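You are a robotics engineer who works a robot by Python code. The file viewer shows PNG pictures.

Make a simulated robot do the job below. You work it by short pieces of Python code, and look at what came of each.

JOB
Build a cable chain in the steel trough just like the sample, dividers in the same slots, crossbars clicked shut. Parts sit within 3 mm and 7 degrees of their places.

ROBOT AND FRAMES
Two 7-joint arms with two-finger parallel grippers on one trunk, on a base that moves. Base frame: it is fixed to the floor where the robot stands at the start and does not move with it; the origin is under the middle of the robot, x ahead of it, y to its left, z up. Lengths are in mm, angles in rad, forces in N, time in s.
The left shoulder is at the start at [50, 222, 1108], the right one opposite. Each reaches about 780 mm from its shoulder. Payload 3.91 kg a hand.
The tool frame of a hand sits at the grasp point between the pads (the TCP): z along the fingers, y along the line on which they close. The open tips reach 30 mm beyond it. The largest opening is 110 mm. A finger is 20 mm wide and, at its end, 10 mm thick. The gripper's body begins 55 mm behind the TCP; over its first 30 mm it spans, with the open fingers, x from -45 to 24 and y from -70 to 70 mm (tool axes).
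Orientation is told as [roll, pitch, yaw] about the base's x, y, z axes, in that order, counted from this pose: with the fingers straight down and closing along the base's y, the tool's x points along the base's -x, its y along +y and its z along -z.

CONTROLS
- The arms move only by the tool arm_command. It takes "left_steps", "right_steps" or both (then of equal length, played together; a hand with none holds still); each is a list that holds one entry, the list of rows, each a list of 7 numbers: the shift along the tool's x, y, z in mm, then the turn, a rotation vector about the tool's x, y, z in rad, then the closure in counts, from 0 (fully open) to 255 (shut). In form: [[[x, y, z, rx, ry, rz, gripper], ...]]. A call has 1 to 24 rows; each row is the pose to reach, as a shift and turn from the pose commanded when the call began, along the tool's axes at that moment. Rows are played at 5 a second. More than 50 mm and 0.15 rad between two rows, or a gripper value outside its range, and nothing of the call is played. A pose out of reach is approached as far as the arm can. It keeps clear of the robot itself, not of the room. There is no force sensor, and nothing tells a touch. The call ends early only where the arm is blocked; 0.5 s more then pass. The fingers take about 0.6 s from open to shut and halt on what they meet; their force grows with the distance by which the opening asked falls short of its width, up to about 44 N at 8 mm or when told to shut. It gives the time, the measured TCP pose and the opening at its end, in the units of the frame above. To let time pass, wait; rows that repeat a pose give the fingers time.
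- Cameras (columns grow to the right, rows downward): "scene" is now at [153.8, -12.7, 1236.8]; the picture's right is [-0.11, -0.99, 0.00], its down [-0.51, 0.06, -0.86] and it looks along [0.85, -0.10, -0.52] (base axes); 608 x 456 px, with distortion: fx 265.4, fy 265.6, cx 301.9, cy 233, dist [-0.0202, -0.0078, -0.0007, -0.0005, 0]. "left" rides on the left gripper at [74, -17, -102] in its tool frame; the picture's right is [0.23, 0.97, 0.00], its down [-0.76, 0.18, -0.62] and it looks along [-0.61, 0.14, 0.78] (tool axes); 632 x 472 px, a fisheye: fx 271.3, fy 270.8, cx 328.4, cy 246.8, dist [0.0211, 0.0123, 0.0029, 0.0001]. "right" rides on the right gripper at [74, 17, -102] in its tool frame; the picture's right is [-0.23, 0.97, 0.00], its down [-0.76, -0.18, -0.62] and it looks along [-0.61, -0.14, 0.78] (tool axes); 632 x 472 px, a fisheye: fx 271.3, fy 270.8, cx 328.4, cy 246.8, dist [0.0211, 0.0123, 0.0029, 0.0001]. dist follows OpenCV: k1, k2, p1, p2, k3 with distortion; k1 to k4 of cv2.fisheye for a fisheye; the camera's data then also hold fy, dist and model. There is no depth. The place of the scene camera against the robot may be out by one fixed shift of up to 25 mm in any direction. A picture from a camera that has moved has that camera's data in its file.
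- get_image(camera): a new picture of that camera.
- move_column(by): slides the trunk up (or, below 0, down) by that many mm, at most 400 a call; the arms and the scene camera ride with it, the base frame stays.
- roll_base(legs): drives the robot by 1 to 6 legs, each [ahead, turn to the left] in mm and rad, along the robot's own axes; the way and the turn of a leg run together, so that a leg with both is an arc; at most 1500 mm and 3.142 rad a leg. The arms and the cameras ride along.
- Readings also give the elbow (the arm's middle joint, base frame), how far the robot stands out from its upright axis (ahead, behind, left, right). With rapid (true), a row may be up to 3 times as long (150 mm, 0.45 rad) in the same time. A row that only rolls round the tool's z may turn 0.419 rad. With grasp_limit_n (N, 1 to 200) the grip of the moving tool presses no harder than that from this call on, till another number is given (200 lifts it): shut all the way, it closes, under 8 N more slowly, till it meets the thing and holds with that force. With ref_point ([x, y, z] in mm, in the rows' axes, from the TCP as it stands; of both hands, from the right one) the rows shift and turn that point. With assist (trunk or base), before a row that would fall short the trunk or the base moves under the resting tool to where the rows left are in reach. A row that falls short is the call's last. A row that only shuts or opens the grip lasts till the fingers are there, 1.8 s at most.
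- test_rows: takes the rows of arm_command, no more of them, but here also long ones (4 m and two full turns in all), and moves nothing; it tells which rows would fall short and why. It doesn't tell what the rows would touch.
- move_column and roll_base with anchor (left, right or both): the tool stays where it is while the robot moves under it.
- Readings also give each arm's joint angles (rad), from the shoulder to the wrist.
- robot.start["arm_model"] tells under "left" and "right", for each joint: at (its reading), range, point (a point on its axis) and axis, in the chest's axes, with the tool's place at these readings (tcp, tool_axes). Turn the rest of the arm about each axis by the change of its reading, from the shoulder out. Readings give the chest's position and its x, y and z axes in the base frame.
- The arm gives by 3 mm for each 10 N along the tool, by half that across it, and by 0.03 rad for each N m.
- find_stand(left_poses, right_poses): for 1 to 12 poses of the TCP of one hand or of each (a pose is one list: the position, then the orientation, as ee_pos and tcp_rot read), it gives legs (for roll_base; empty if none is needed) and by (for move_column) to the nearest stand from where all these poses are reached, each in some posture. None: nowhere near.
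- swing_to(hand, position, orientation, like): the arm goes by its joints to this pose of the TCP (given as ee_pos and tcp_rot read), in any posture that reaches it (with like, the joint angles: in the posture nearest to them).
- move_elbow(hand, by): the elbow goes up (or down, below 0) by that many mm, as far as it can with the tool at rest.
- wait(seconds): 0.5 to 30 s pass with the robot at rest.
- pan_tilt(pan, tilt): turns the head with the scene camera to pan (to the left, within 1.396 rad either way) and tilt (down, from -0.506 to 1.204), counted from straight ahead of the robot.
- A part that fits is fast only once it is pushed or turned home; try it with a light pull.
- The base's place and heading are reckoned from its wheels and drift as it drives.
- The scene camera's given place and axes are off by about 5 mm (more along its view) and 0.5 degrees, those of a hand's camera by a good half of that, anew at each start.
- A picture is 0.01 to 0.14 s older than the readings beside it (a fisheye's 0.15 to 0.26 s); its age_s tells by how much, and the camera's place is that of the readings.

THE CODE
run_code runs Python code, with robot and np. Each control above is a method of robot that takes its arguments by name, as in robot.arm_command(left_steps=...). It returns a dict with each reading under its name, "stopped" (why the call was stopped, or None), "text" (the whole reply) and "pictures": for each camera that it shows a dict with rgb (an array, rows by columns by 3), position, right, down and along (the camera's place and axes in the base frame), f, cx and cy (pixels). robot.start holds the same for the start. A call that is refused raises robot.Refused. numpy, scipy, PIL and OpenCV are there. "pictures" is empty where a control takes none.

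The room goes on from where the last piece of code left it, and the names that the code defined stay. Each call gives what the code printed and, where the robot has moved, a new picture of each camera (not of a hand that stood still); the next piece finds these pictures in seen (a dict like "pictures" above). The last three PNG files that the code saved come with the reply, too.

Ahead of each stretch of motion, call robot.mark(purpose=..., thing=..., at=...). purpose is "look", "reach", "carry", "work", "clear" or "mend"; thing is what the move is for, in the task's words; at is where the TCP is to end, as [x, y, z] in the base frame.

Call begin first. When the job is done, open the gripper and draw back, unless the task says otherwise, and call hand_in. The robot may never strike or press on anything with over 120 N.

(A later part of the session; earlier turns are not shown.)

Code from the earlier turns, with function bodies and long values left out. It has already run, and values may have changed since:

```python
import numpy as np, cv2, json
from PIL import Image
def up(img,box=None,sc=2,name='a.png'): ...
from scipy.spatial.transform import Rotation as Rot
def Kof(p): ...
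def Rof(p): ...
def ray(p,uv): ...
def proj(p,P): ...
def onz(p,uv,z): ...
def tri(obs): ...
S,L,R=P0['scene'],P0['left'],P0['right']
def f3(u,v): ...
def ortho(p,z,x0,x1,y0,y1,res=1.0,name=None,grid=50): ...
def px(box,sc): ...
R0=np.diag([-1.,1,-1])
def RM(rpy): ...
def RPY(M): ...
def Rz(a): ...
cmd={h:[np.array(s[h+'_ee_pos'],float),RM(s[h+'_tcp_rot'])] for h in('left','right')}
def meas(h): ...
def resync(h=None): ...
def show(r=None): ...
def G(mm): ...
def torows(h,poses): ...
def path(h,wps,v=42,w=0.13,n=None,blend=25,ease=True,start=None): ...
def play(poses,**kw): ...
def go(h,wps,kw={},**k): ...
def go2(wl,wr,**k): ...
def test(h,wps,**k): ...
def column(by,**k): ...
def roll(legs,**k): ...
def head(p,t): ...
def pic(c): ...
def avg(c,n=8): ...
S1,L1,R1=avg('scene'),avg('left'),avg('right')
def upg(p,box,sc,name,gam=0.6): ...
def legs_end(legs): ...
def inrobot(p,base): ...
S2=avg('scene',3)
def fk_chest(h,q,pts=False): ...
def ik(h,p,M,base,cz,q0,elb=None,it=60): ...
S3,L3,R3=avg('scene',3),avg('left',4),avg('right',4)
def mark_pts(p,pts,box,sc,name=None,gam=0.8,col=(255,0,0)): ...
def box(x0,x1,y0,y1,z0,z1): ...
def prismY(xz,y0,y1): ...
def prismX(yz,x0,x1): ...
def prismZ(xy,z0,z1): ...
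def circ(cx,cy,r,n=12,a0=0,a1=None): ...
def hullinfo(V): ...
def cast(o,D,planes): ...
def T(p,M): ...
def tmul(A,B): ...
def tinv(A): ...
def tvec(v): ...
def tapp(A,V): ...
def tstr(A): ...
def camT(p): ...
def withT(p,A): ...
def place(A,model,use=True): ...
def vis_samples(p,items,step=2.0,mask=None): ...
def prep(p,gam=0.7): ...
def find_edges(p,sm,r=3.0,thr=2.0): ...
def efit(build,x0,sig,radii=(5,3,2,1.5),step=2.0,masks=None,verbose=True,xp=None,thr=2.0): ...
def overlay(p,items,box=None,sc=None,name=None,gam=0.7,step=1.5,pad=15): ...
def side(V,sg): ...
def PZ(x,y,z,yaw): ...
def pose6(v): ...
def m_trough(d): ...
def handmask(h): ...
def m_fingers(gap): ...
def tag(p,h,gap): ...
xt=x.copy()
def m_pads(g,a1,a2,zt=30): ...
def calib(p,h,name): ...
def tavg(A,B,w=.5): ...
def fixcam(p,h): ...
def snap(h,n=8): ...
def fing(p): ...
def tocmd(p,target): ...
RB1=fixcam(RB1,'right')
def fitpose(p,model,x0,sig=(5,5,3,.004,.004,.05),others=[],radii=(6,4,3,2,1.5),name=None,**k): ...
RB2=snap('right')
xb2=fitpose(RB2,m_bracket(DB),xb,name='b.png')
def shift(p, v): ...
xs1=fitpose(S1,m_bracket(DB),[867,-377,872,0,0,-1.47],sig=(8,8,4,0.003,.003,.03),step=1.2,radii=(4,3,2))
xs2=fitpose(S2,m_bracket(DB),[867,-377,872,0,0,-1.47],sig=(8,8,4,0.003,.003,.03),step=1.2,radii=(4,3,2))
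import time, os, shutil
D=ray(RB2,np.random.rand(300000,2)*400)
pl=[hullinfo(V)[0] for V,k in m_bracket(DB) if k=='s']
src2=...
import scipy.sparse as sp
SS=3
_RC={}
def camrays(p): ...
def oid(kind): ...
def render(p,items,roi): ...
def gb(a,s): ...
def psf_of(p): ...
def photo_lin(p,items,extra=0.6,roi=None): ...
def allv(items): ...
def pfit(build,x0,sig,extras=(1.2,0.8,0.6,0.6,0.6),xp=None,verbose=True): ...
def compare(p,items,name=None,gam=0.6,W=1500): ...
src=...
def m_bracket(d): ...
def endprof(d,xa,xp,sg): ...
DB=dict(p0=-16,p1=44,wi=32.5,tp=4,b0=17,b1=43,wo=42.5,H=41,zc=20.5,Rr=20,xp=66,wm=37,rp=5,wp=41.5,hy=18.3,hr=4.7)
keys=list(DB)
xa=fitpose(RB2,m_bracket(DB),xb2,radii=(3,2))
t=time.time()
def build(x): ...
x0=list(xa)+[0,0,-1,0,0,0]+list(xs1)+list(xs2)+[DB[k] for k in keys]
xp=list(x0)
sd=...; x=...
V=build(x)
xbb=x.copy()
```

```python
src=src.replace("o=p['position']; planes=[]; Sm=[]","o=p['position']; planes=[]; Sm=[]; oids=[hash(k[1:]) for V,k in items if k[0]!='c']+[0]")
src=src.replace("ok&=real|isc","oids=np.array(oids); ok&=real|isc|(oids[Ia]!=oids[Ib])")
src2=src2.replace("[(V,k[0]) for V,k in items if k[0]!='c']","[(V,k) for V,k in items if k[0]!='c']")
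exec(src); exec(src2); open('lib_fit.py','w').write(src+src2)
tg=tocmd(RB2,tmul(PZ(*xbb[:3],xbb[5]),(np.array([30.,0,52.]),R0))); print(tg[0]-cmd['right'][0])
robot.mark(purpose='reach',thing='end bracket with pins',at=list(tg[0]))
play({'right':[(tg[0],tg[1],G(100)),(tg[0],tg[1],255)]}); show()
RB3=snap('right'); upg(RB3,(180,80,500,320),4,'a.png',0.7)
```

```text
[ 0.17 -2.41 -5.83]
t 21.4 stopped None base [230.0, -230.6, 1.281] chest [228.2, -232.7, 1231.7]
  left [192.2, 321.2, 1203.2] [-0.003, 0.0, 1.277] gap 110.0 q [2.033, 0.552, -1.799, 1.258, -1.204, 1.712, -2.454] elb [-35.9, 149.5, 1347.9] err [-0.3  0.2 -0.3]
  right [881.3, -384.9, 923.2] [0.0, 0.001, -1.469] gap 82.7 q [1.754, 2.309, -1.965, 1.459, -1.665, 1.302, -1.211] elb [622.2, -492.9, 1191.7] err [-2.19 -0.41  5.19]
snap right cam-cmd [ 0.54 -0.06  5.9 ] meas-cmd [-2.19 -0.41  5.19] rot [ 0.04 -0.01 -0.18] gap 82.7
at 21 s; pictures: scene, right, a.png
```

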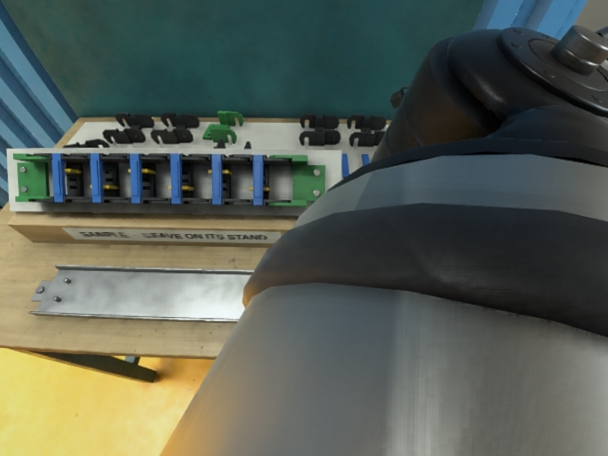

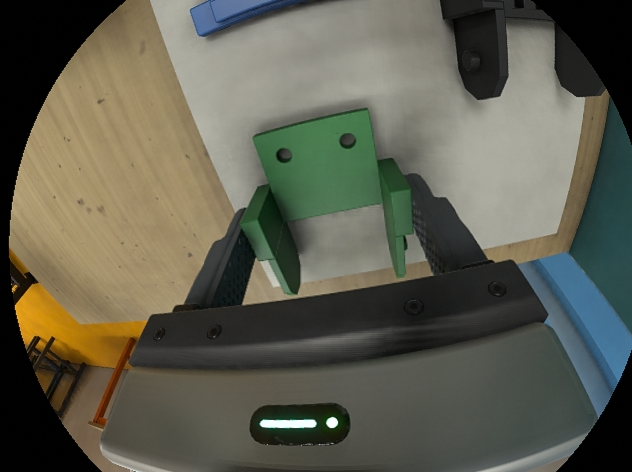

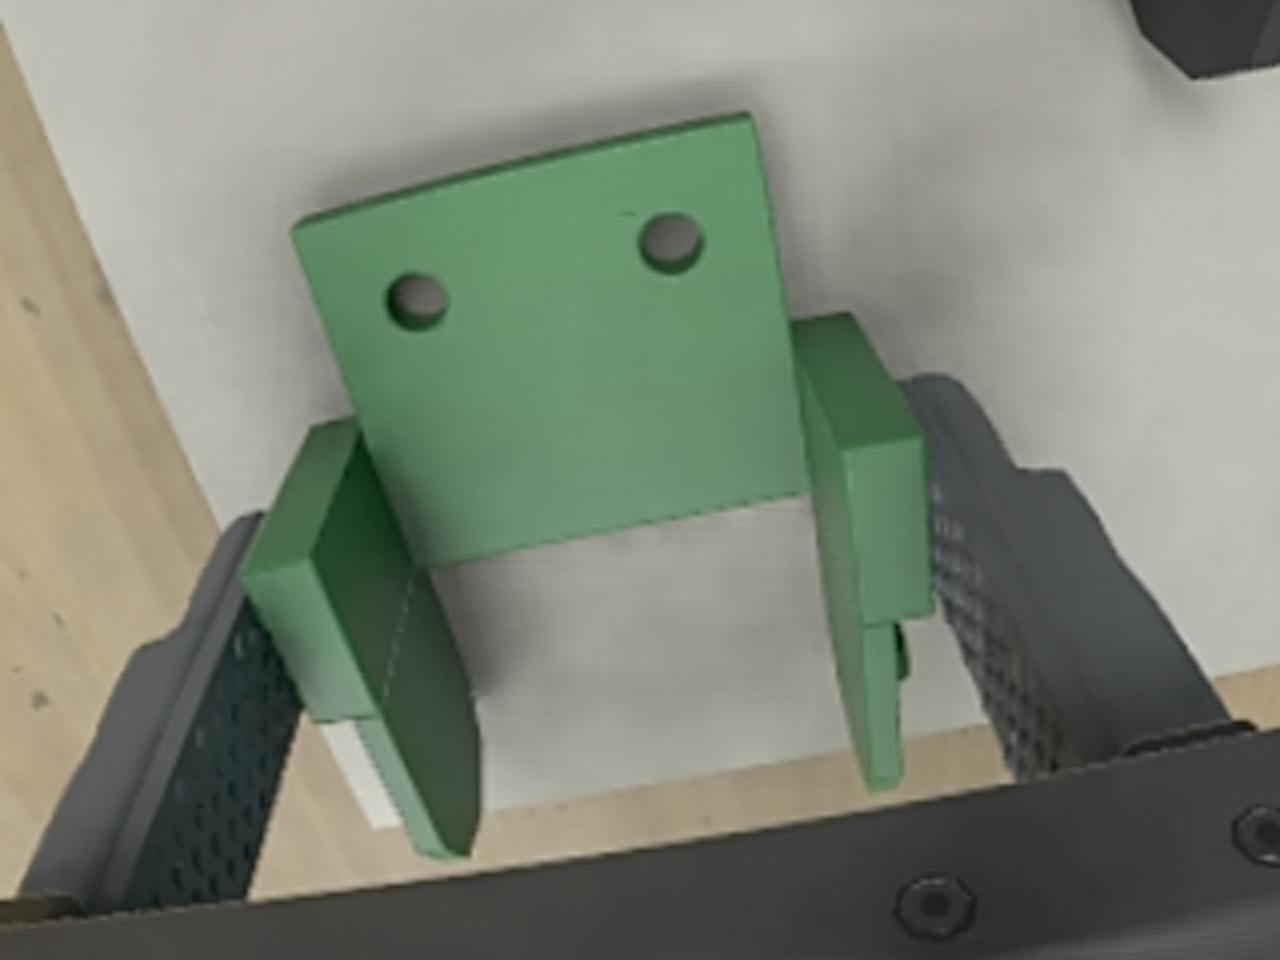

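```python
DB=dict(zip(keys,xbb[24:])); DB.update(hy=18.3,hr=4.7)
def build(x):
    m=m_bracket(dict(zip(keys,x[6:]))); return [(RB3,place(pose6(x[:6]),m)+fing(RB3))]
xa=fitpose(RB3,m_bracket(DB),xbb[:6],radii=(4,3,2))
x,sd=pfit(build,list(xa)+[DB[k] for k in keys],[5,5,5,.005,.005,.02]+[0.05 if k=='wo' else .7 for k in keys])
print(x[:6]*[1,1,1,57.3,57.3,57.3]); print({k:(round(a,1),round(b,1)) for k,a,b in zip(keys,x[6:].tolist(),sd[6:].tolist())})
DB=dict(zip(keys,x[6:])); INH=tmul(tinv(RB3['tcp']),pose6(x[:6])); print('in hand',tstr(INH))
TR=PZ(469,277,860,-1.470)
hov=tmul(tmul(TR,(np.array([38.,0,35]),np.eye(3))),tinv(INH)); print(hov[0],RPY(hov[1]))
c=cmd['right'][0]
wps=[(c+[0,0,70],None,255),([860,-290,1090],None,255),([760,-80,1135],hov[1],255),([560,150,1125],None,255),(hov[0]+[5,-10,70],None,255),(hov[0],None,255)]
print(len(path('right',wps,v=46,blend=50)),test('right',wps,v=46,blend=50))
```

```text
n 618 med|e| 0.21 inl 0.88
 pose [ 879.37 -355.88  871.4 ] [ -0.28   0.08 -84.18] sd [0.05 0.05 0.12] [0.09 0.11 0.06]
pfit n 4771 rms/sig 0.44 cost 0.396 last step/sd 0.1
[ 879.26 -355.83  871.26   -0.3    -0.01  -84.11]
{'p0': (-15.3, 0.1), 'p1': (44.5, 0.1), 'wi': (32.8, 0.1), 'tp': (6.3, 0.2), 'b0': (17.2, 0.1), 'b1': (43.4, 0.2), 'wo': (42.9, 0.0), 'H': (43.5, 0.2), 'zc': (21.1, 0.2), 'Rr': (22.2, 0.2), 'xp': (65.6, 0.3), 'wm': (37.3, 0.1), 'rp': (6.0, 0.3), 'wp': (42.0, 0.1), 'hy': (18.4, 0.1), 'hr': (4.7, 0.0)}
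in hand [29.06 -0.39 52.31] rpy(deg) [179.75   0.05 179.97]
[475.9  210.25 947.29] [ 0.    0.   -1.47]
23 every row is in reach
at 21 s; pictures: scene
```

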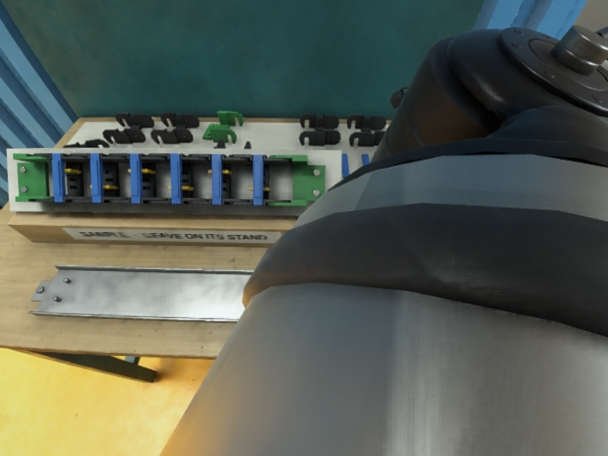

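```python
robot.mark(purpose='carry',thing='end bracket with pins',at=list(hov[0]))
go('right',wps,v=46,blend=50); show()
RB4=snap('right'); upg(RB4,(150,20,520,320),3.6,'a.png',0.8)
```

```text
t 26.5 stopped None base [230.0, -230.6, 1.281] chest [228.2, -232.2, 1232.6]
  left [192.5, 320.4, 1203.3] [-0.001, 0.0, 1.277] gap 110.0 q [2.03, 0.552, -1.791, 1.257, -1.211, 1.717, -2.452] elb [-34.0, 146.4, 1344.7] err [ 0.  -0.6 -0.2]
  right [474.0, 210.4, 946.9] [0.001, 0.0, -1.469] gap 82.7 q [1.342, 0.45, -1.541, 1.422, -1.766, 1.471, 0.583] elb [639.3, -23.6, 1170.2] err [-1.9   0.15 -0.39]
snap right cam-cmd [-0.85 -0.47  1.78] meas-cmd [-1.9   0.15 -0.39] rot [-0.06  0.19  0.11] gap 82.7
at 26 s; pictures: scene, right, a.png
```

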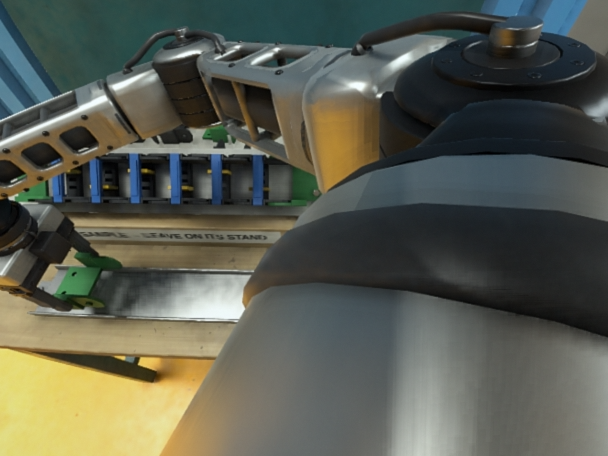

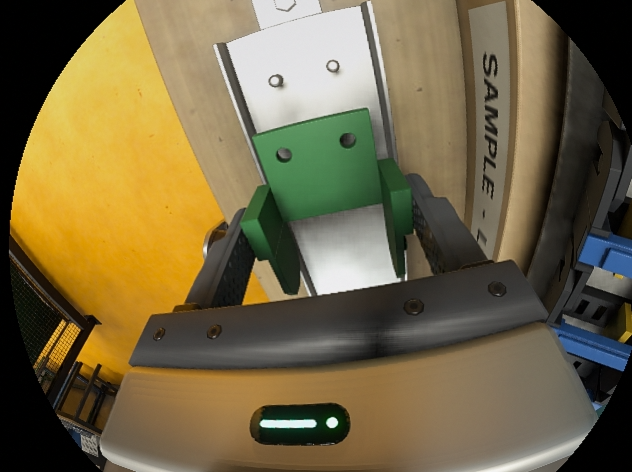

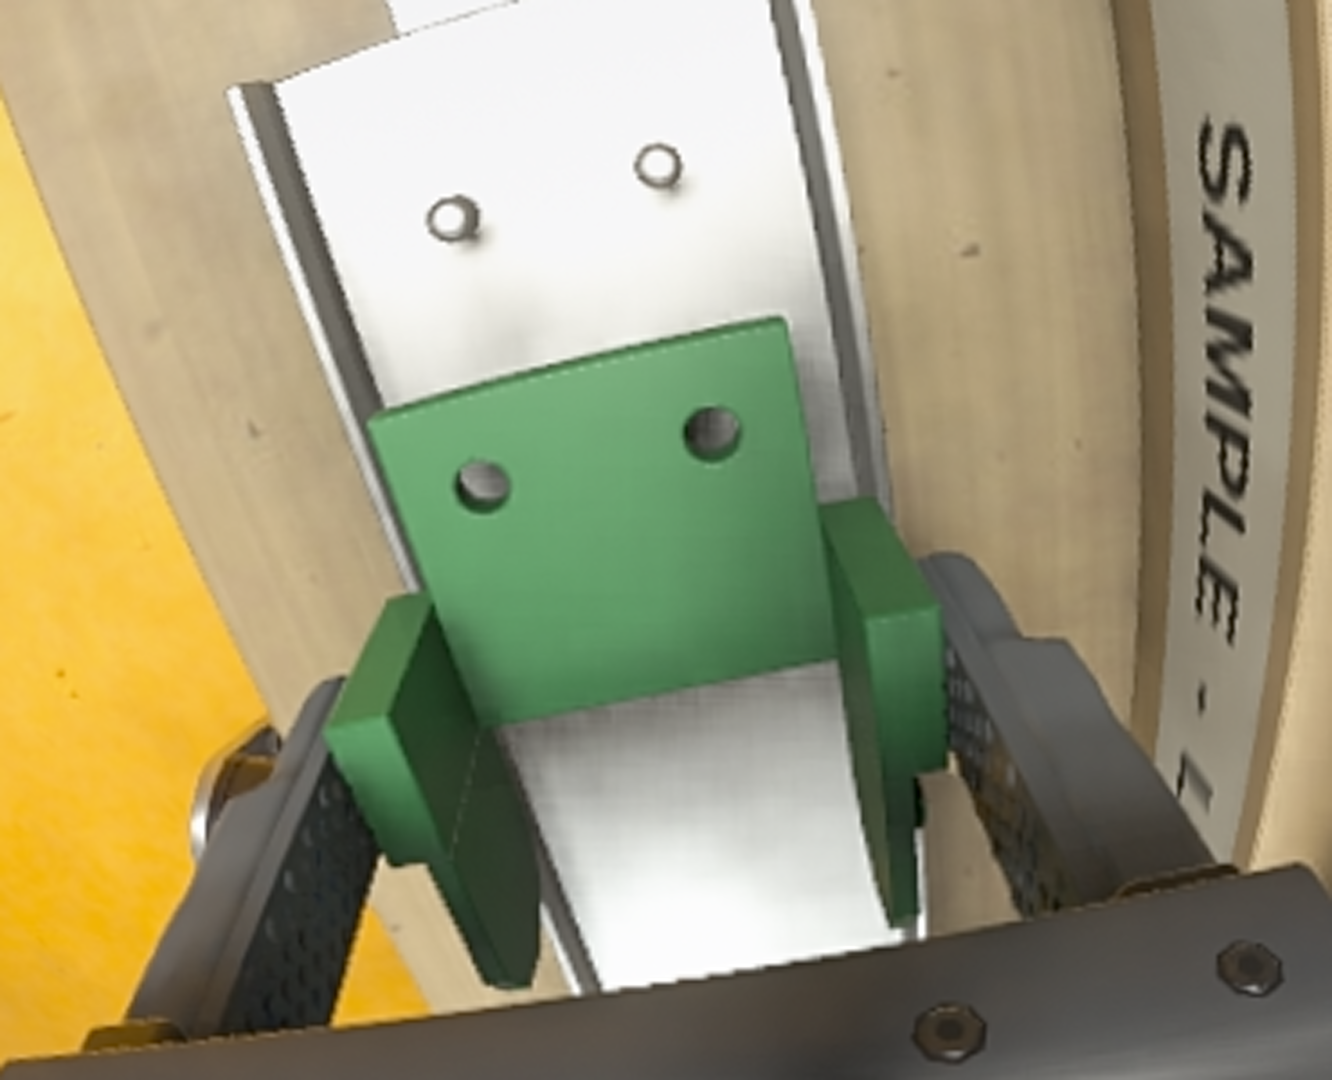

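```python
def m_trough(d,x1=None):
    x1=d['x1'] if x1 is None else x1
    m=[(box(d['x0'],x1,-d['w']-1,d['w']+1,-d['tf'],0),'sT')]
    for sg in(1,-1):
        m.append((side(box(d['x0'],x1,d['w'],d['w']+d['t'],-d['tf'],d['h']),sg),'sT'))
        cy=[(x,y,z) for z,r in((-.5,d['sr']),(d['sh']-d['sc'],d['sr']),(d['sh'],d['st'])) for x,y in circ(0,sg*d['hy'],r,12)]
        m.append((np.array(cy),'sS'))
    m.append((box(d['x0']-d['tl'],d['x0']+1,-d['tw'],d['tw'],-d['tf'],0),'sT'))
    m.append((box(x1-1,x1+d['tl'],-d['tw'],d['tw'],-d['tf'],0),'sT'))
    return m
DT=dict(x0=-35,x1=592,w=43.6,t=3,h=15,tf=3,sr=4.1,sh=13,sc=3,st=2.5,hy=18.4,tl=23.3,tw=20); kT=list(DT)
xh=fitpose(RB4,m_bracket(DB),list(tmul(RB4['tcp'],INH)[0])+list(Rot.from_matrix(tmul(RB4['tcp'],INH)[1]).as_euler('xyz')),radii=(2,1.5))
xh,_=pfit(lambda x:[(RB4,place(pose6(x),m_bracket(DB))+fing(RB4))],xh,[3,3,3,.01,.01,.01],extras=(.8,.6,.6))
INH2=tmul(tinv(RB4['tcp']),pose6(xh)); print('in hand',tstr(INH2))
occ=place(pose6(xh),m_bracket(DB),False)
xt4=fitpose(RB4,m_trough(DT),[469,277,860,0,0,-1.47],others=occ,radii=(8,5,3,2))
vws=[L,L3,S,R]; ini=[xt[0:6],xt[30:36],xt[24:30],xt[6:12]]
def build(x):
    m=m_trough(dict(zip(kT,x[30:])))
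    return [(RB4,place(pose6(x[:6]),m)+occ+fing(RB4))]+[(p,place(pose6(x[6+6*i:12+6*i]),m)+fing(p)) for i,p in enumerate(vws)]
x,sd=pfit(build,np.r_[xt4,np.concatenate(ini),[DT[k] for k in kT]],[5,5,5,.005,.005,.02]*5+[0.02 if k=='hy' else 5 if k=='x1' else 1.5 for k in kT],extras=(1.5,1.2,.8,.6,.6,.6))
print(x[:30].reshape(-1,6)*[1,1,1,57.3,57.3,57.3]); print({k:(round(a,1),round(b,1)) for k,a,b in zip(kT,x[30:].tolist(),sd[30:].tolist())})
V=build(x); compare(*V[0],name='a.png'); overlay(*V[0],box=(200,0,410,140),name='b.png',gam=1.5); xt5=x.copy()
```

```text
n 632 med|e| 0.24 inl 0.85
 pose [471.21 238.92 895.16] [ -0.2   -0.05 -84.17] sd [0.05 0.06 0.13] [0.1  0.12 0.06]
pfit n 4782 rms/sig 0.53 cost 0.574 last step/sd 0.1
in hand [29.07 -0.32 52.79] rpy(deg) [179.96   0.23 179.97]
n 269 med|e| 0.45 inl 0.58
 pose [468.14 281.04 856.57] [  0.03   0.3  -84.03] sd [0.06 0.09 0.24] [0.22 0.18 0.07]
pfit n 24064 rms/sig 0.79 cost 0.870 last step/sd 4.5
[[468.4  280.42 861.14   0.19   0.46 -84.08]
 [476.62 279.7  852.36  -0.08   0.54 -85.49]
 [469.   276.1  859.5    0.5   -0.1  -84.21]
 [466.9  267.54 868.18   0.88   0.73 -84.93]
 [477.47 272.43 864.27   0.67   0.68 -85.05]]
{'x0': (-35.2, 0.1), 'x1': (590.6, 1.6), 'w': (44.0, 0.1), 't': (2.3, 0.0), 'h': (11.6, 0.2), 'tf': (3.1, 0.2), 'sr': (4.1, 0.0), 'sh': (11.9, 0.4), 'sc': (0.4, 0.5), 'st': (2.6, 0.0), 'hy': (18.4, 0.0), 'tl': (23.3, 0.1), 'tw': (19.7, 0.1)}
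at 26 s; pictures: a.png, b.png
```

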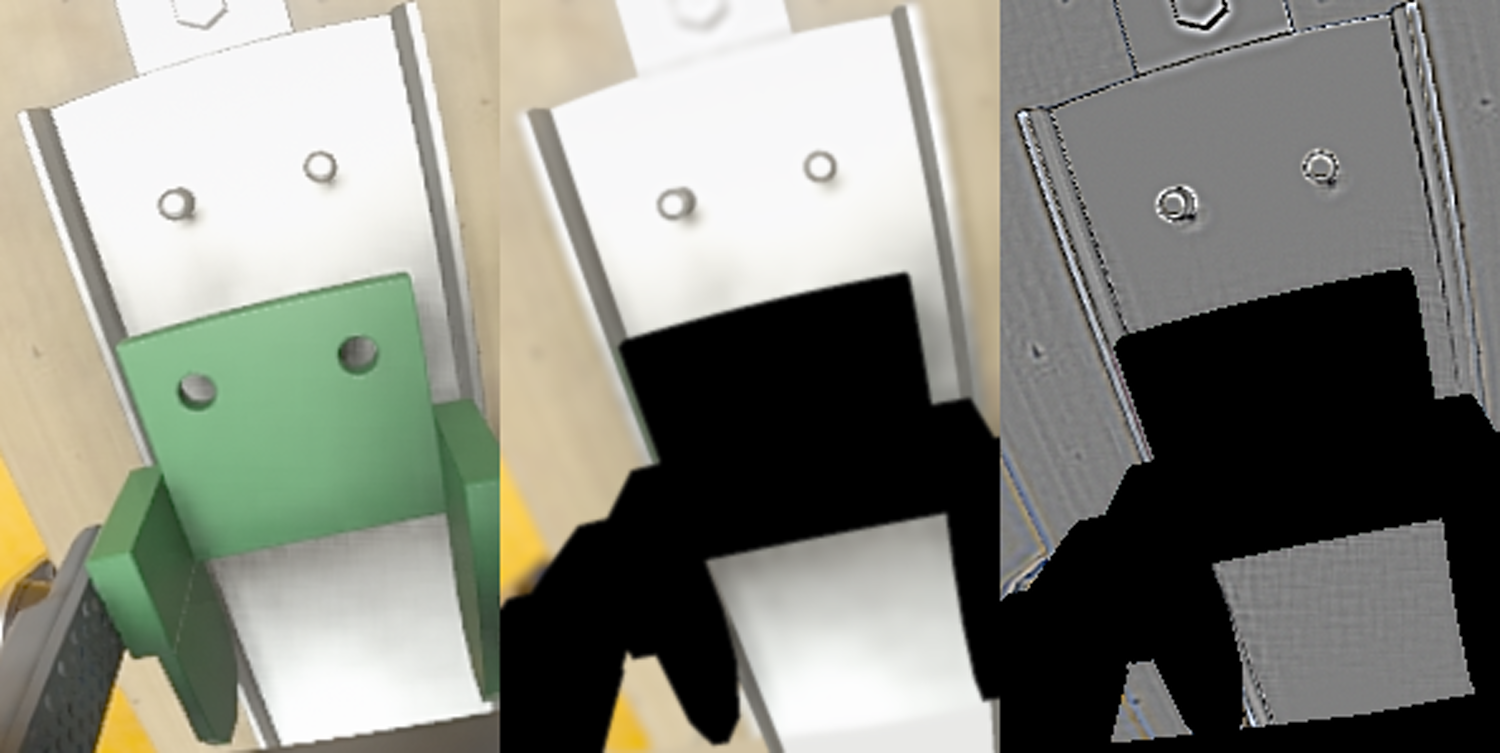

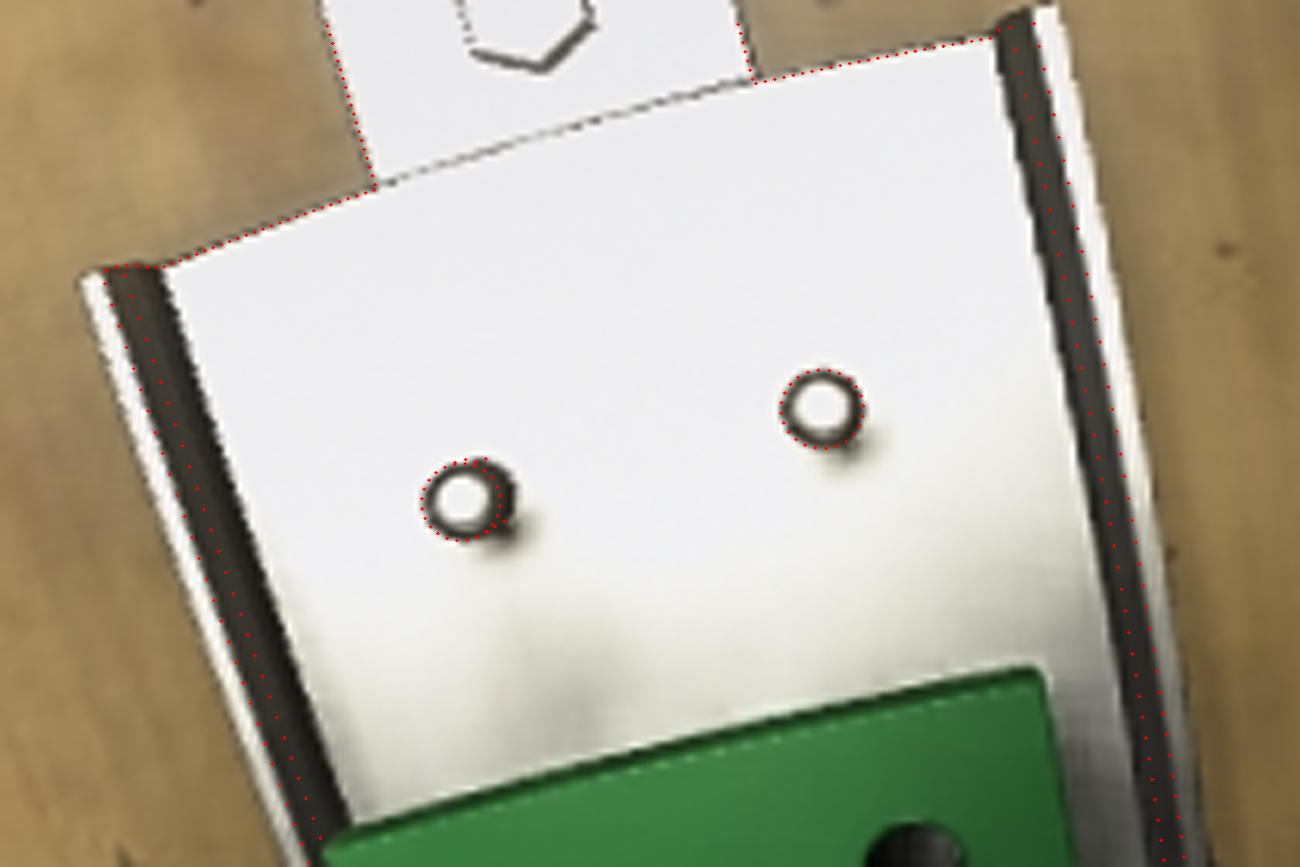

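```python
def m_trough(d,x1=None):
    x1=d['x1'] if x1 is None else x1; W=d['w']+d['t']
    m=[(box(d['x0'],x1,-W,W,-d['tf'],0),'sT')]
    for sg in(1,-1):
        m.append((side(box(d['x0'],x1,d['w'],W,0,d['h']),sg),'sT'))
        cy=[(x,y,z) for z,r in((0,d['sr']),(d['sh']-d['sc'],d['sr']),(d['sh'],d['st'])) for x,y in circ(0,sg*d['hy'],r,12)]
        m.append((np.array(cy),'sS'))
    m.append((box(d['x0']-d['tl'],d['x0'],-d['tw'],d['tw'],-d['tf'],0),'sT'))
    m.append((box(x1,x1+d['tl'],-d['tw'],d['tw'],-d['tf'],0),'sT'))
    return m
def m_bracket(d):
    m=[(box(d['p0'],d['p1'],-d['wi'],d['wi'],0,d['tp']),'s')]
    for sg in(1,-1):
        m.append((side(box(d['b0'],d['b1'],d['wi'],d['wo'],0,d['H']),sg),'s'))
        m.append((side(prismY(endprof(d,d['b1'],d['xp'],1),d['wi'],d['wm']),sg),'s'))
        m.append((side(prismY(circ(d['xp'],d['zc'],d['rp'],12),d['wm'],d['wp']),sg),'s'))
        m.append((prismZ(circ(0,sg*d['hy'],d['hr'],12),d['tp']-.5,d['tp']+.02),'sh'))
    return m
DT=dict(x0=-35,x1=591,w=44.3,t=3,h=15,tf=3,sr=4.1,sh=13,sc=3,st=2.6,hy=18.4,tl=23.3,tw=20)
ini=[xt5[6:12],xt5[12:18],xt5[18:24],xt5[24:30]]
x,sd=pfit(build,np.r_[xt5[:6],np.concatenate(ini),[DT[k] for k in kT]],[5,5,5,.005,.005,.02]*5+[0.02 if k=='hy' else 5 if k=='x1' else .3 if k=='sc' else 1.5 for k in kT],extras=(1.5,1.2,.8,.6,.6,.6,.6))
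print(x[:30].reshape(-1,6)*[1,1,1,57.3,57.3,57.3]); print({k:(round(a,1),round(b,1)) for k,a,b in zip(kT,x[30:].tolist(),sd[30:].tolist())})
V=build(x); overlay(*V[0],box=(200,0,410,140),name='b.png',gam=1.5); overlay(*V[3],box=(55,290,200,380),name='c.png',gam=1); xt6=x.copy()
```

```text
pfit n 30123 rms/sig 0.73 cost 0.686 last step/sd 2.6
[[468.05 280.3  866.     3.71   0.75 -84.13]
 [475.11 274.23 867.74   0.49  -0.04 -85.53]
 [467.03 276.68 862.07   1.52  -0.1  -84.32]
 [466.82 268.75 867.32   2.34   0.72 -84.93]
 [477.65 274.6  862.76   2.1    0.46 -85.18]]
{'x0': (-34.4, 0.1), 'x1': (592.3, 1.7), 'w': (43.3, 0.1), 't': (2.7, 0.0), 'h': (13.8, 0.1), 'tf': (1.6, 0.1), 'sr': (4.3, 0.0), 'sh': (11.4, 0.3), 'sc': (3.0, 0.3), 'st': (2.8, 0.1), 'hy': (18.4, 0.0), 'tl': (22.7, 0.1), 'tw': (18.9, 0.1)}
at 26 s; pictures: b.png, c.png
```

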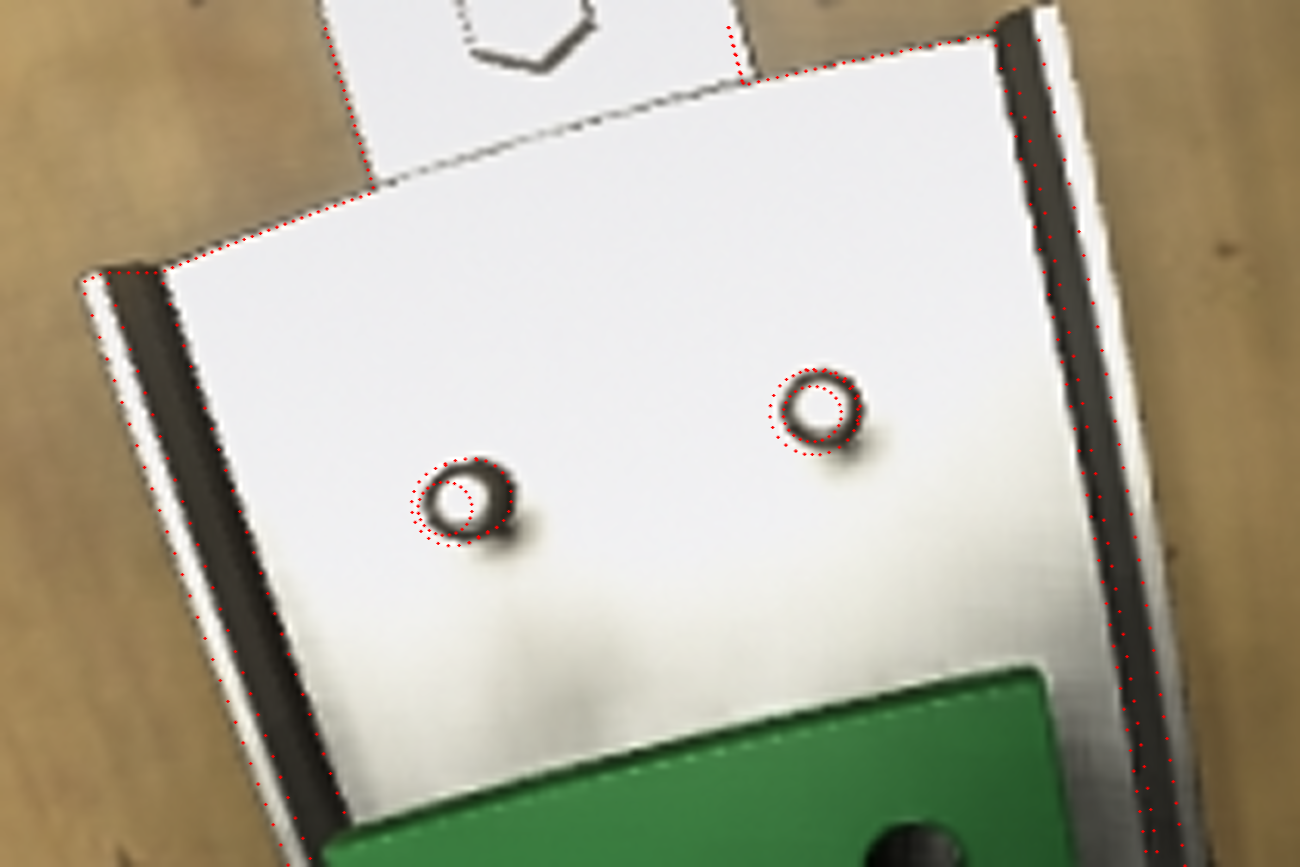

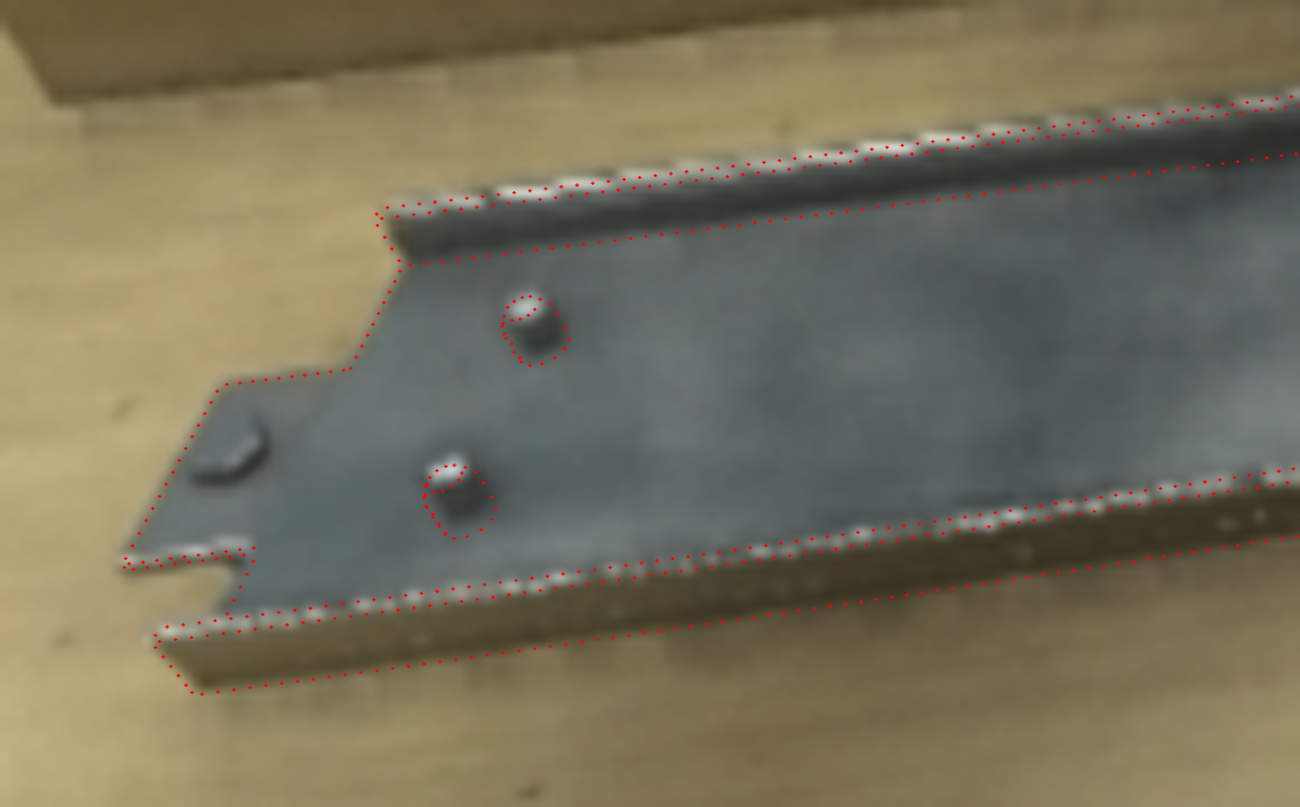

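```python
def m_trough(d,x1=None):
    x1=d['x1'] if x1 is None else x1; W=d['W']
    m=[(box(d['x0'],x1,-W,W,-d['tf'],0),'sT')]
    for sg in(1,-1):
        m.append((side(prismX([(d['w'],0),(W,0),(d['w']+d['fl']+d['t'],d['h']),(d['w']+d['fl'],d['h'])],d['x0'],x1),sg),'sT'))
        cy=[(x,y,z) for z,r in((0,d['sr']),(d['sh']-d['sc'],d['sr']),(d['sh'],d['st'])) for x,y in circ(0,sg*d['hy'],r,12)]
        m.append((np.array(cy),'sS'))
    m.append((box(d['x0']-d['tl'],d['x0'],-d['tw'],d['tw'],-d['tf'],0),'sT'))
    m.append((box(x1,x1+d['tl'],-d['tw'],d['tw'],-d['tf'],0),'sT'))
    return m
DT=dict(x0=-35,x1=591,w=43.8,W=48,fl=2,t=2.5,h=14,tf=2.5,sr=4.1,sh=12,sc=3,st=2.6,hy=18.4,tl=23.3,tw=20); kT=list(DT)
x0=np.r_[xt5[:30],[DT[k] for k in kT]]
for i in range(5): x0[6*i+3:6*i+5]=0
x,sd=pfit(build,x0,[5,5,5,.003,.003,.02]+[5,5,5,.005,.008,.02]*4+[0.02 if k=='hy' else 5 if k=='x1' else .3 if k=='sc' else 1.5 for k in kT],extras=(1.5,1.2,.8,.6,.6,.6,.6))
print(x[:30].reshape(-1,6)*[1,1,1,57.3,57.3,57.3]); print({k:(round(a,1),round(b,1)) for k,a,b in zip(kT,x[30:].tolist(),sd[30:].tolist())})
V=build(x); overlay(*V[0],box=(200,0,410,140),name='b.png',gam=1.5); overlay(*V[3],box=(55,290,200,380),name='c.png',gam=1); xt6=x.copy()
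```

```text
pfit n 30092 rms/sig 0.66 cost 0.584 last step/sd 0.4
[[468.59 280.35 865.13   0.35   0.34 -84.01]
 [475.96 276.02 863.07  -0.22   0.12 -85.5 ]
 [473.47 277.86 854.56   0.36  -0.12 -84.32]
 [472.94 273.42 863.25   0.26   0.72 -84.89]
 [482.32 280.6  858.48  -0.17   0.53 -85.11]]
{'x0': (-34.7, 0.1), 'x1': (601.6, 1.6), 'w': (43.0, 0.1), 'W': (46.4, 0.2), 'fl': (2.9, 0.0), 't': (1.9, 0.0), 'h': (9.7, 0.1), 'tf': (6.6, 0.3), 'sr': (4.3, 0.0), 'sh': (9.4, 0.3), 'sc': (2.8, 0.3), 'st': (2.5, 0.0), 'hy': (18.4, 0.0), 'tl': (22.6, 0.1), 'tw': (19.1, 0.1)}
at 26 s; pictures: b.png, c.png
```

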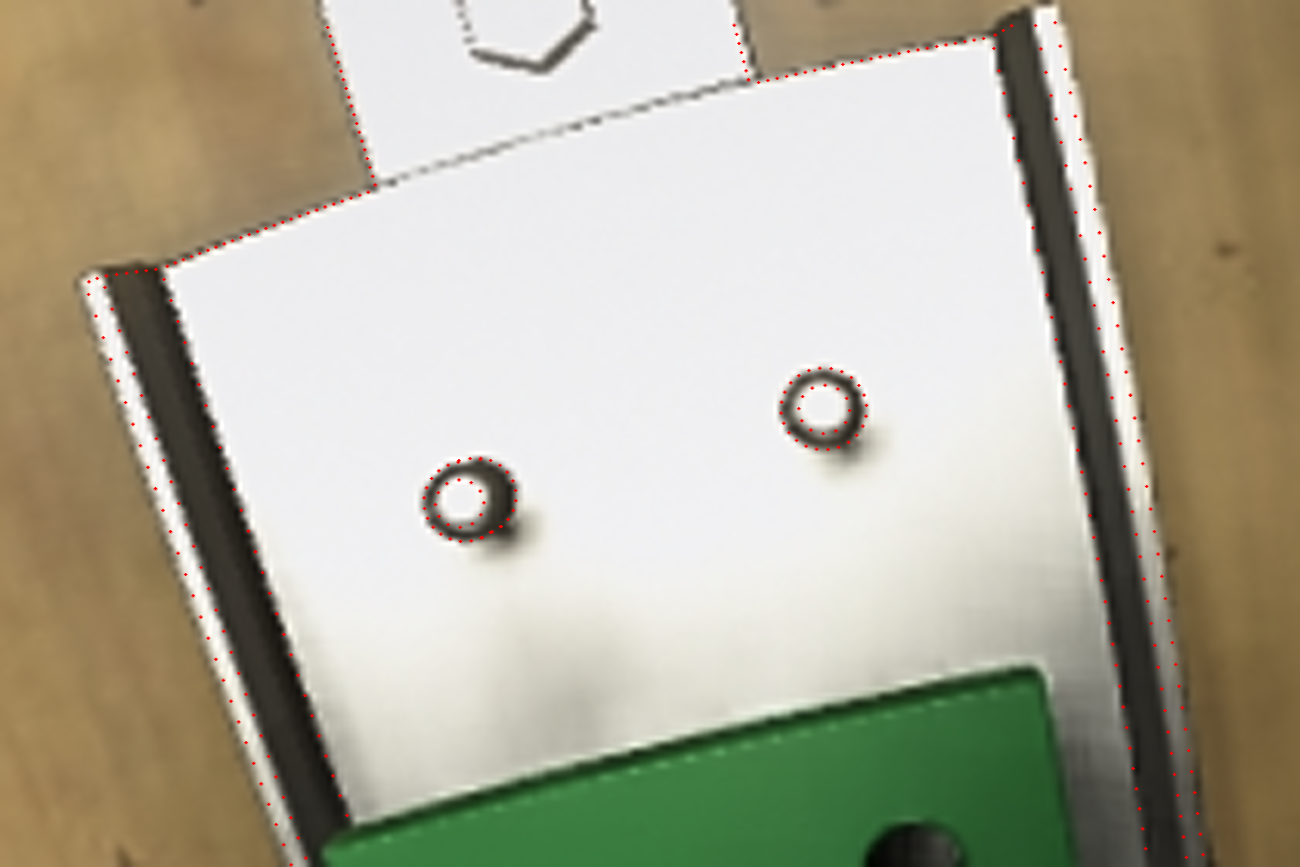

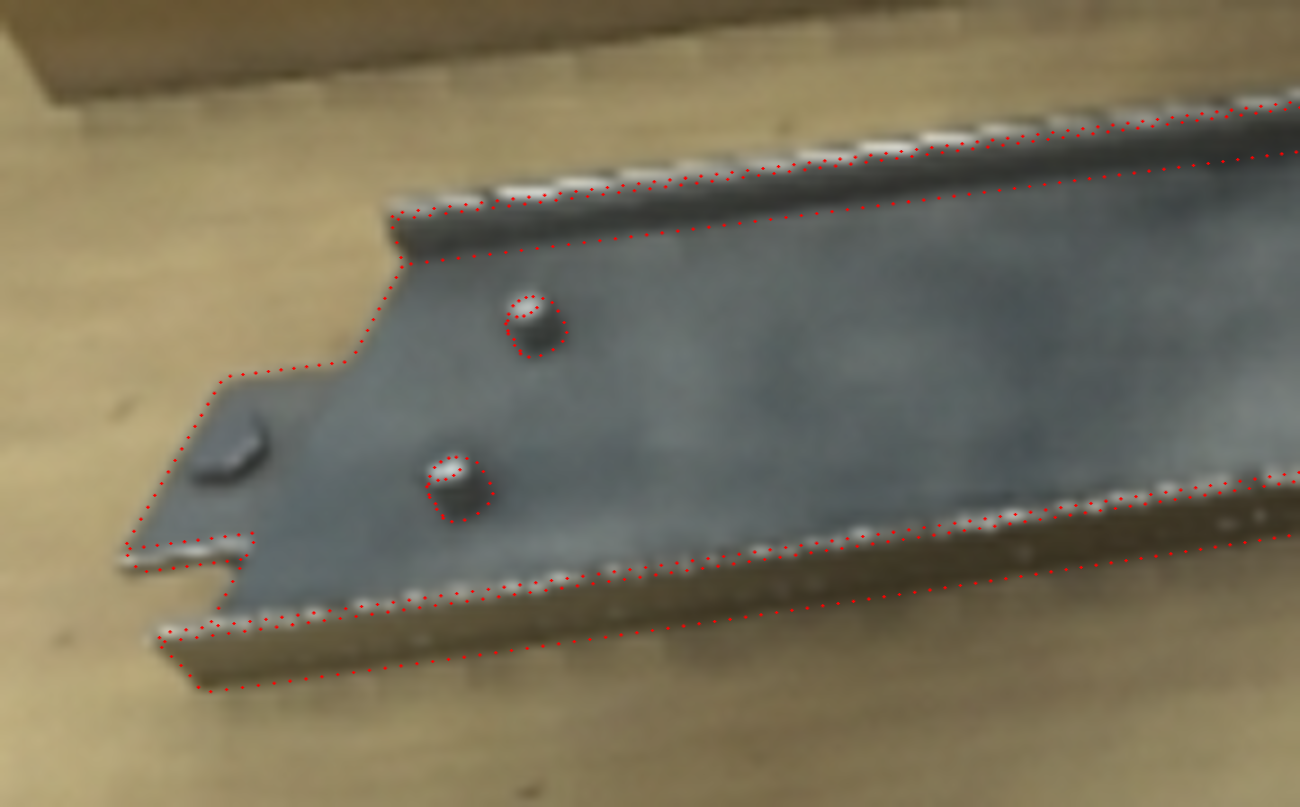

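```python
DT=dict(x0=-35,x1=595,w=43.5,W=47,fl=2.6,t=2.2,h=12,tf=3,sr=4.2,sh=11,sc=2.8,st=2.5,hy=18.4,tl=23,tw=19.5)
TR=PZ(468.45,280.35,862.5,np.radians(-84.05)); INH=tavg(INH,INH2)
def off(x=0,y=0,z=0): return (np.array([x,y,z],float),np.eye(3))
t1=tocmd(RB4,tmul(tmul(TR,off(0,0,17)),tinv(INH))); print(t1[0],RPY(t1[1]))
robot.mark(purpose='carry',thing='end bracket with pins',at=list(t1[0]-[0,0,17]))
go('right',[(t1[0]+[0,-6,6],t1[1],255),(t1[0],t1[1],255)],v=22,blend=8); show()
RB5=snap('right')
def vec6(A): return np.r_[A[0],Rot.from_matrix(A[1]).as_euler('xyz')]
def ppose(p,model,x0,sig=(3,3,3,.004,.004,.02),others=[],extras=(1.2,.8,.6,.6),name=None):
    b=lambda x:[(p,place(pose6(x),model)+others+fing(p))]
    x,sd=pfit(b,x0,sig,extras=extras)
    print(' ppose',x[:3],np.degrees(x[3:]),'sd',sd[:3],np.degrees(sd[3:]))
    if name: overlay(*b(x)[0],name=name)
    return x
xh=vec6(tmul(RB5['tcp'],INH)); occ=place(pose6(xh),m_bracket(DB),False)
xt7=ppose(RB5,m_trough(DT),vec6(TR),others=occ)
print('bracket in trough',tstr(tmul(tinv(pose6(xt7)),pose6(xh))),'| by earlier fit',tstr(tmul(tinv(TR),pose6(xh))))
overlay(RB5,place(pose6(xt7),m_trough(DT))+fing(RB5),box=(200,50,420,230),name='a.png',gam=0.8,step=2.5)
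```

```text
[473.05 251.5  931.29] [ 0.01  0.   -1.47]
t 27.6 stopped None base [230.0, -230.6, 1.281] chest [228.2, -232.2, 1232.6]
  left [192.5, 320.4, 1203.3] [-0.001, 0.0, 1.277] gap 110.0 q [2.03, 0.552, -1.791, 1.257, -1.211, 1.717, -2.452] elb [-34.0, 146.4, 1344.7] err [ 0.  -0.6 -0.2]
  right [471.0, 250.9, 930.3] [0.01, 0.005, -1.468] gap 82.7 q [1.33, 0.309, -1.546, 1.159, -1.773, 1.435, 0.464] elb [603.8, -0.9, 1162.9] err [-2.05 -0.6  -0.99]
snap right cam-cmd [-1.   -0.1   1.66] meas-cmd [-2.05 -0.6  -0.99] rot [ 0.06 -0.21  0.13] gap 82.7
pfit n 3064 rms/sig 0.62 cost 0.622 last step/sd 2.0
 ppose [468.48 280.92 860.75] [ -0.22   0.35 -83.94] sd [0.02 0.03 0.07] [0.14 0.1  0.02]
bracket in trough [ 0.55  0.04 18.43] rpy(deg) [ 0.63 -0.28 -0.09] | by earlier fit [ 0.1   0.2  16.68] rpy(deg) [0.41 0.08 0.02]
at 28 s; pictures: scene, right, a.png
```

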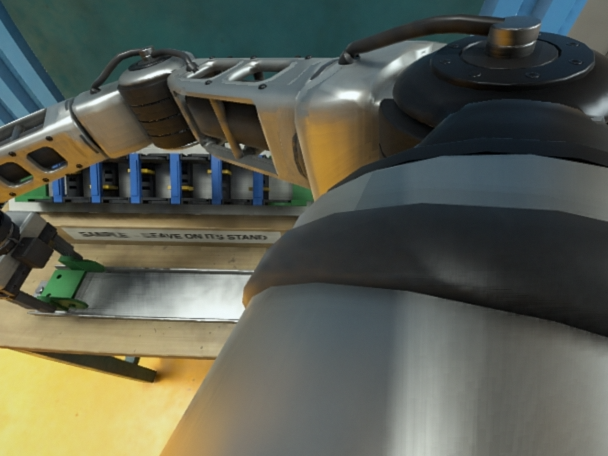

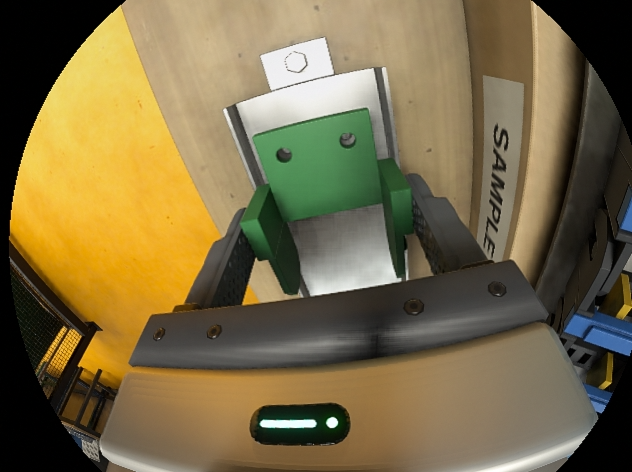

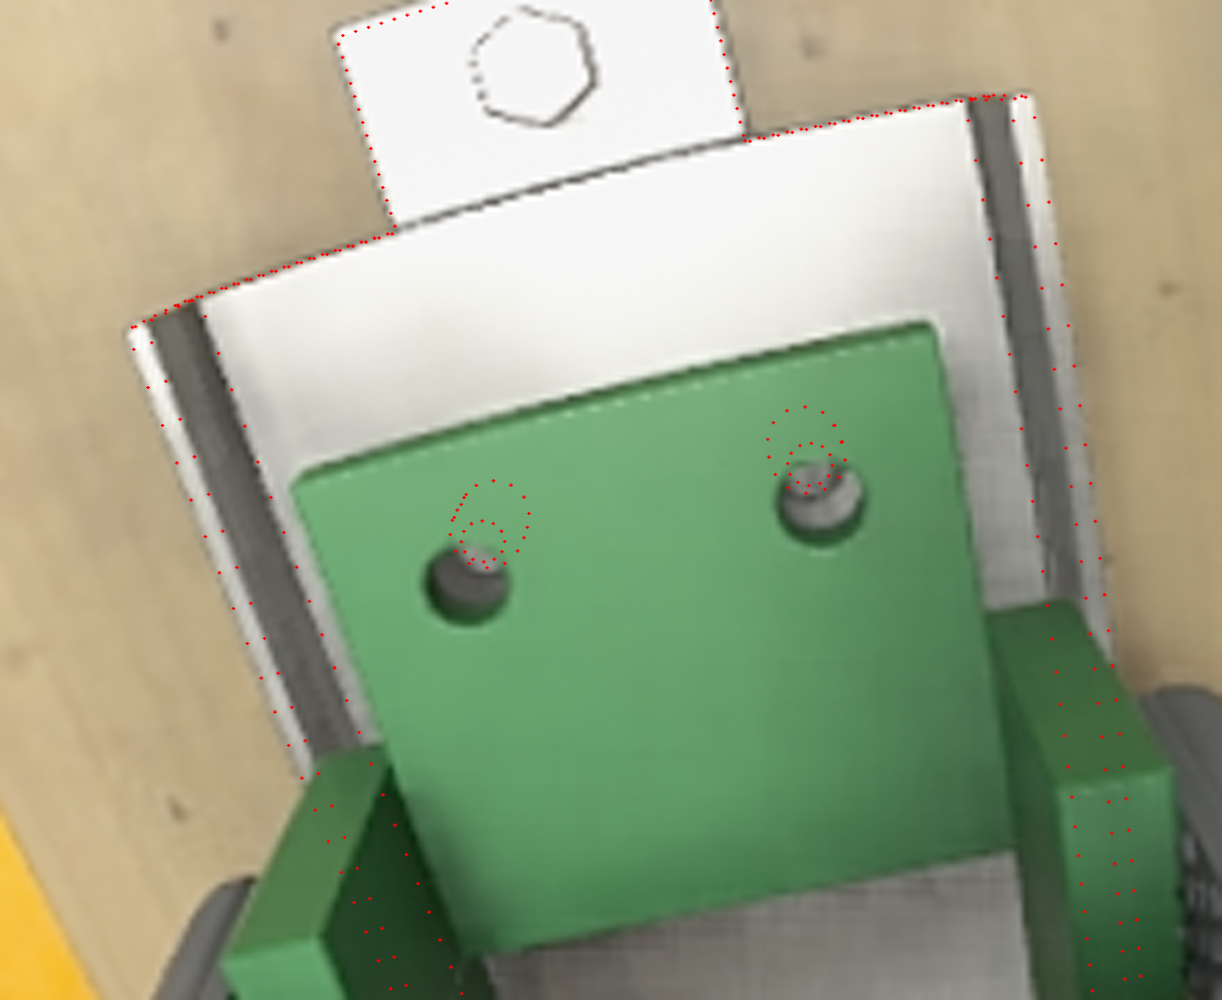

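```python
TR=PZ(468.45,280.6,861.3,np.radians(-84.0))
t2=tocmd(RB5,tmul(tmul(TR,off(0,0,-5)),tinv(INH))); print(t2[0]-cmd['right'][0],RPY(t2[1]))
robot.mark(purpose='work',thing='end bracket onto the studs',at=list(t2[0]))
go('right',[(t2[0],t2[1],255)],n=5); show()
RB6=snap('right')
xh=ppose(RB6,m_bracket(DB),vec6(tmul(RB6['tcp'],INH)),sig=(3,3,3,.02,.02,.02)); occ=place(pose6(xh),m_bracket(DB),False)
print('in hand',tstr(tmul(tinv(RB6['tcp']),pose6(xh))))
xt7=ppose(RB6,m_trough(DT),vec6(TR),others=occ)
print('bracket in trough',tstr(tmul(tinv(pose6(xt7)),pose6(xh))),'| by earlier fit',tstr(tmul(tinv(TR),pose6(xh))))
upg(RB6,(200,50,440,300),4,'a.png',0.8)
```

```text
[  0.18   0.44 -22.84] [-0.    0.   -1.47]
t 28.9 stopped None base [230.1, -230.7, 1.281] chest [228.2, -233.5, 1232.4]
  left [192.4, 318.9, 1203.5] [-0.001, -0.002, 1.277] gap 110.0 q [2.028, 0.552, -1.791, 1.258, -1.211, 1.716, -2.452] elb [-34.0, 146.4, 1344.7] err [-0.1 -2.1  0. ]
  right [472.6, 249.9, 915.2] [0.001, 0.001, -1.468] gap 82.7 q [1.302, 0.297, -1.552, 1.121, -1.778, 1.407, 0.44] elb [602.8, -0.7, 1156.6] err [-0.63 -2.03  6.76]
snap right cam-cmd [ 1.49 -1.1   8.54] meas-cmd [-0.63 -2.03  6.76] rot [-0.07 -0.15  0.12] gap 82.7
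pfit n 4753 rms/sig 0.57 cost 0.555 last step/sd 0.1
 ppose [470.35 279.32 863.56] [ -0.14  -0.2  -84.03] sd [0.03 0.03 0.07] [0.06 0.08 0.03]
in hand [29.11 -0.36 52.55] rpy(deg) [179.78   0.23 179.98]
pfit n 3340 rms/sig 0.87 cost 1.187 last step/sd 0.8
 ppose [468.43 280.23 860.32] [  0.42   0.15 -84.09] sd [0.02 0.03 0.08] [0.16 0.11 0.03]
bracket in trough [1.09 1.85 3.23] rpy(deg) [-0.57 -0.36  0.06] | by earlier fit [1.47 1.76 2.26] rpy(deg) [-0.14 -0.2  -0.03]
at 29 s; pictures: scene, right, a.png
```

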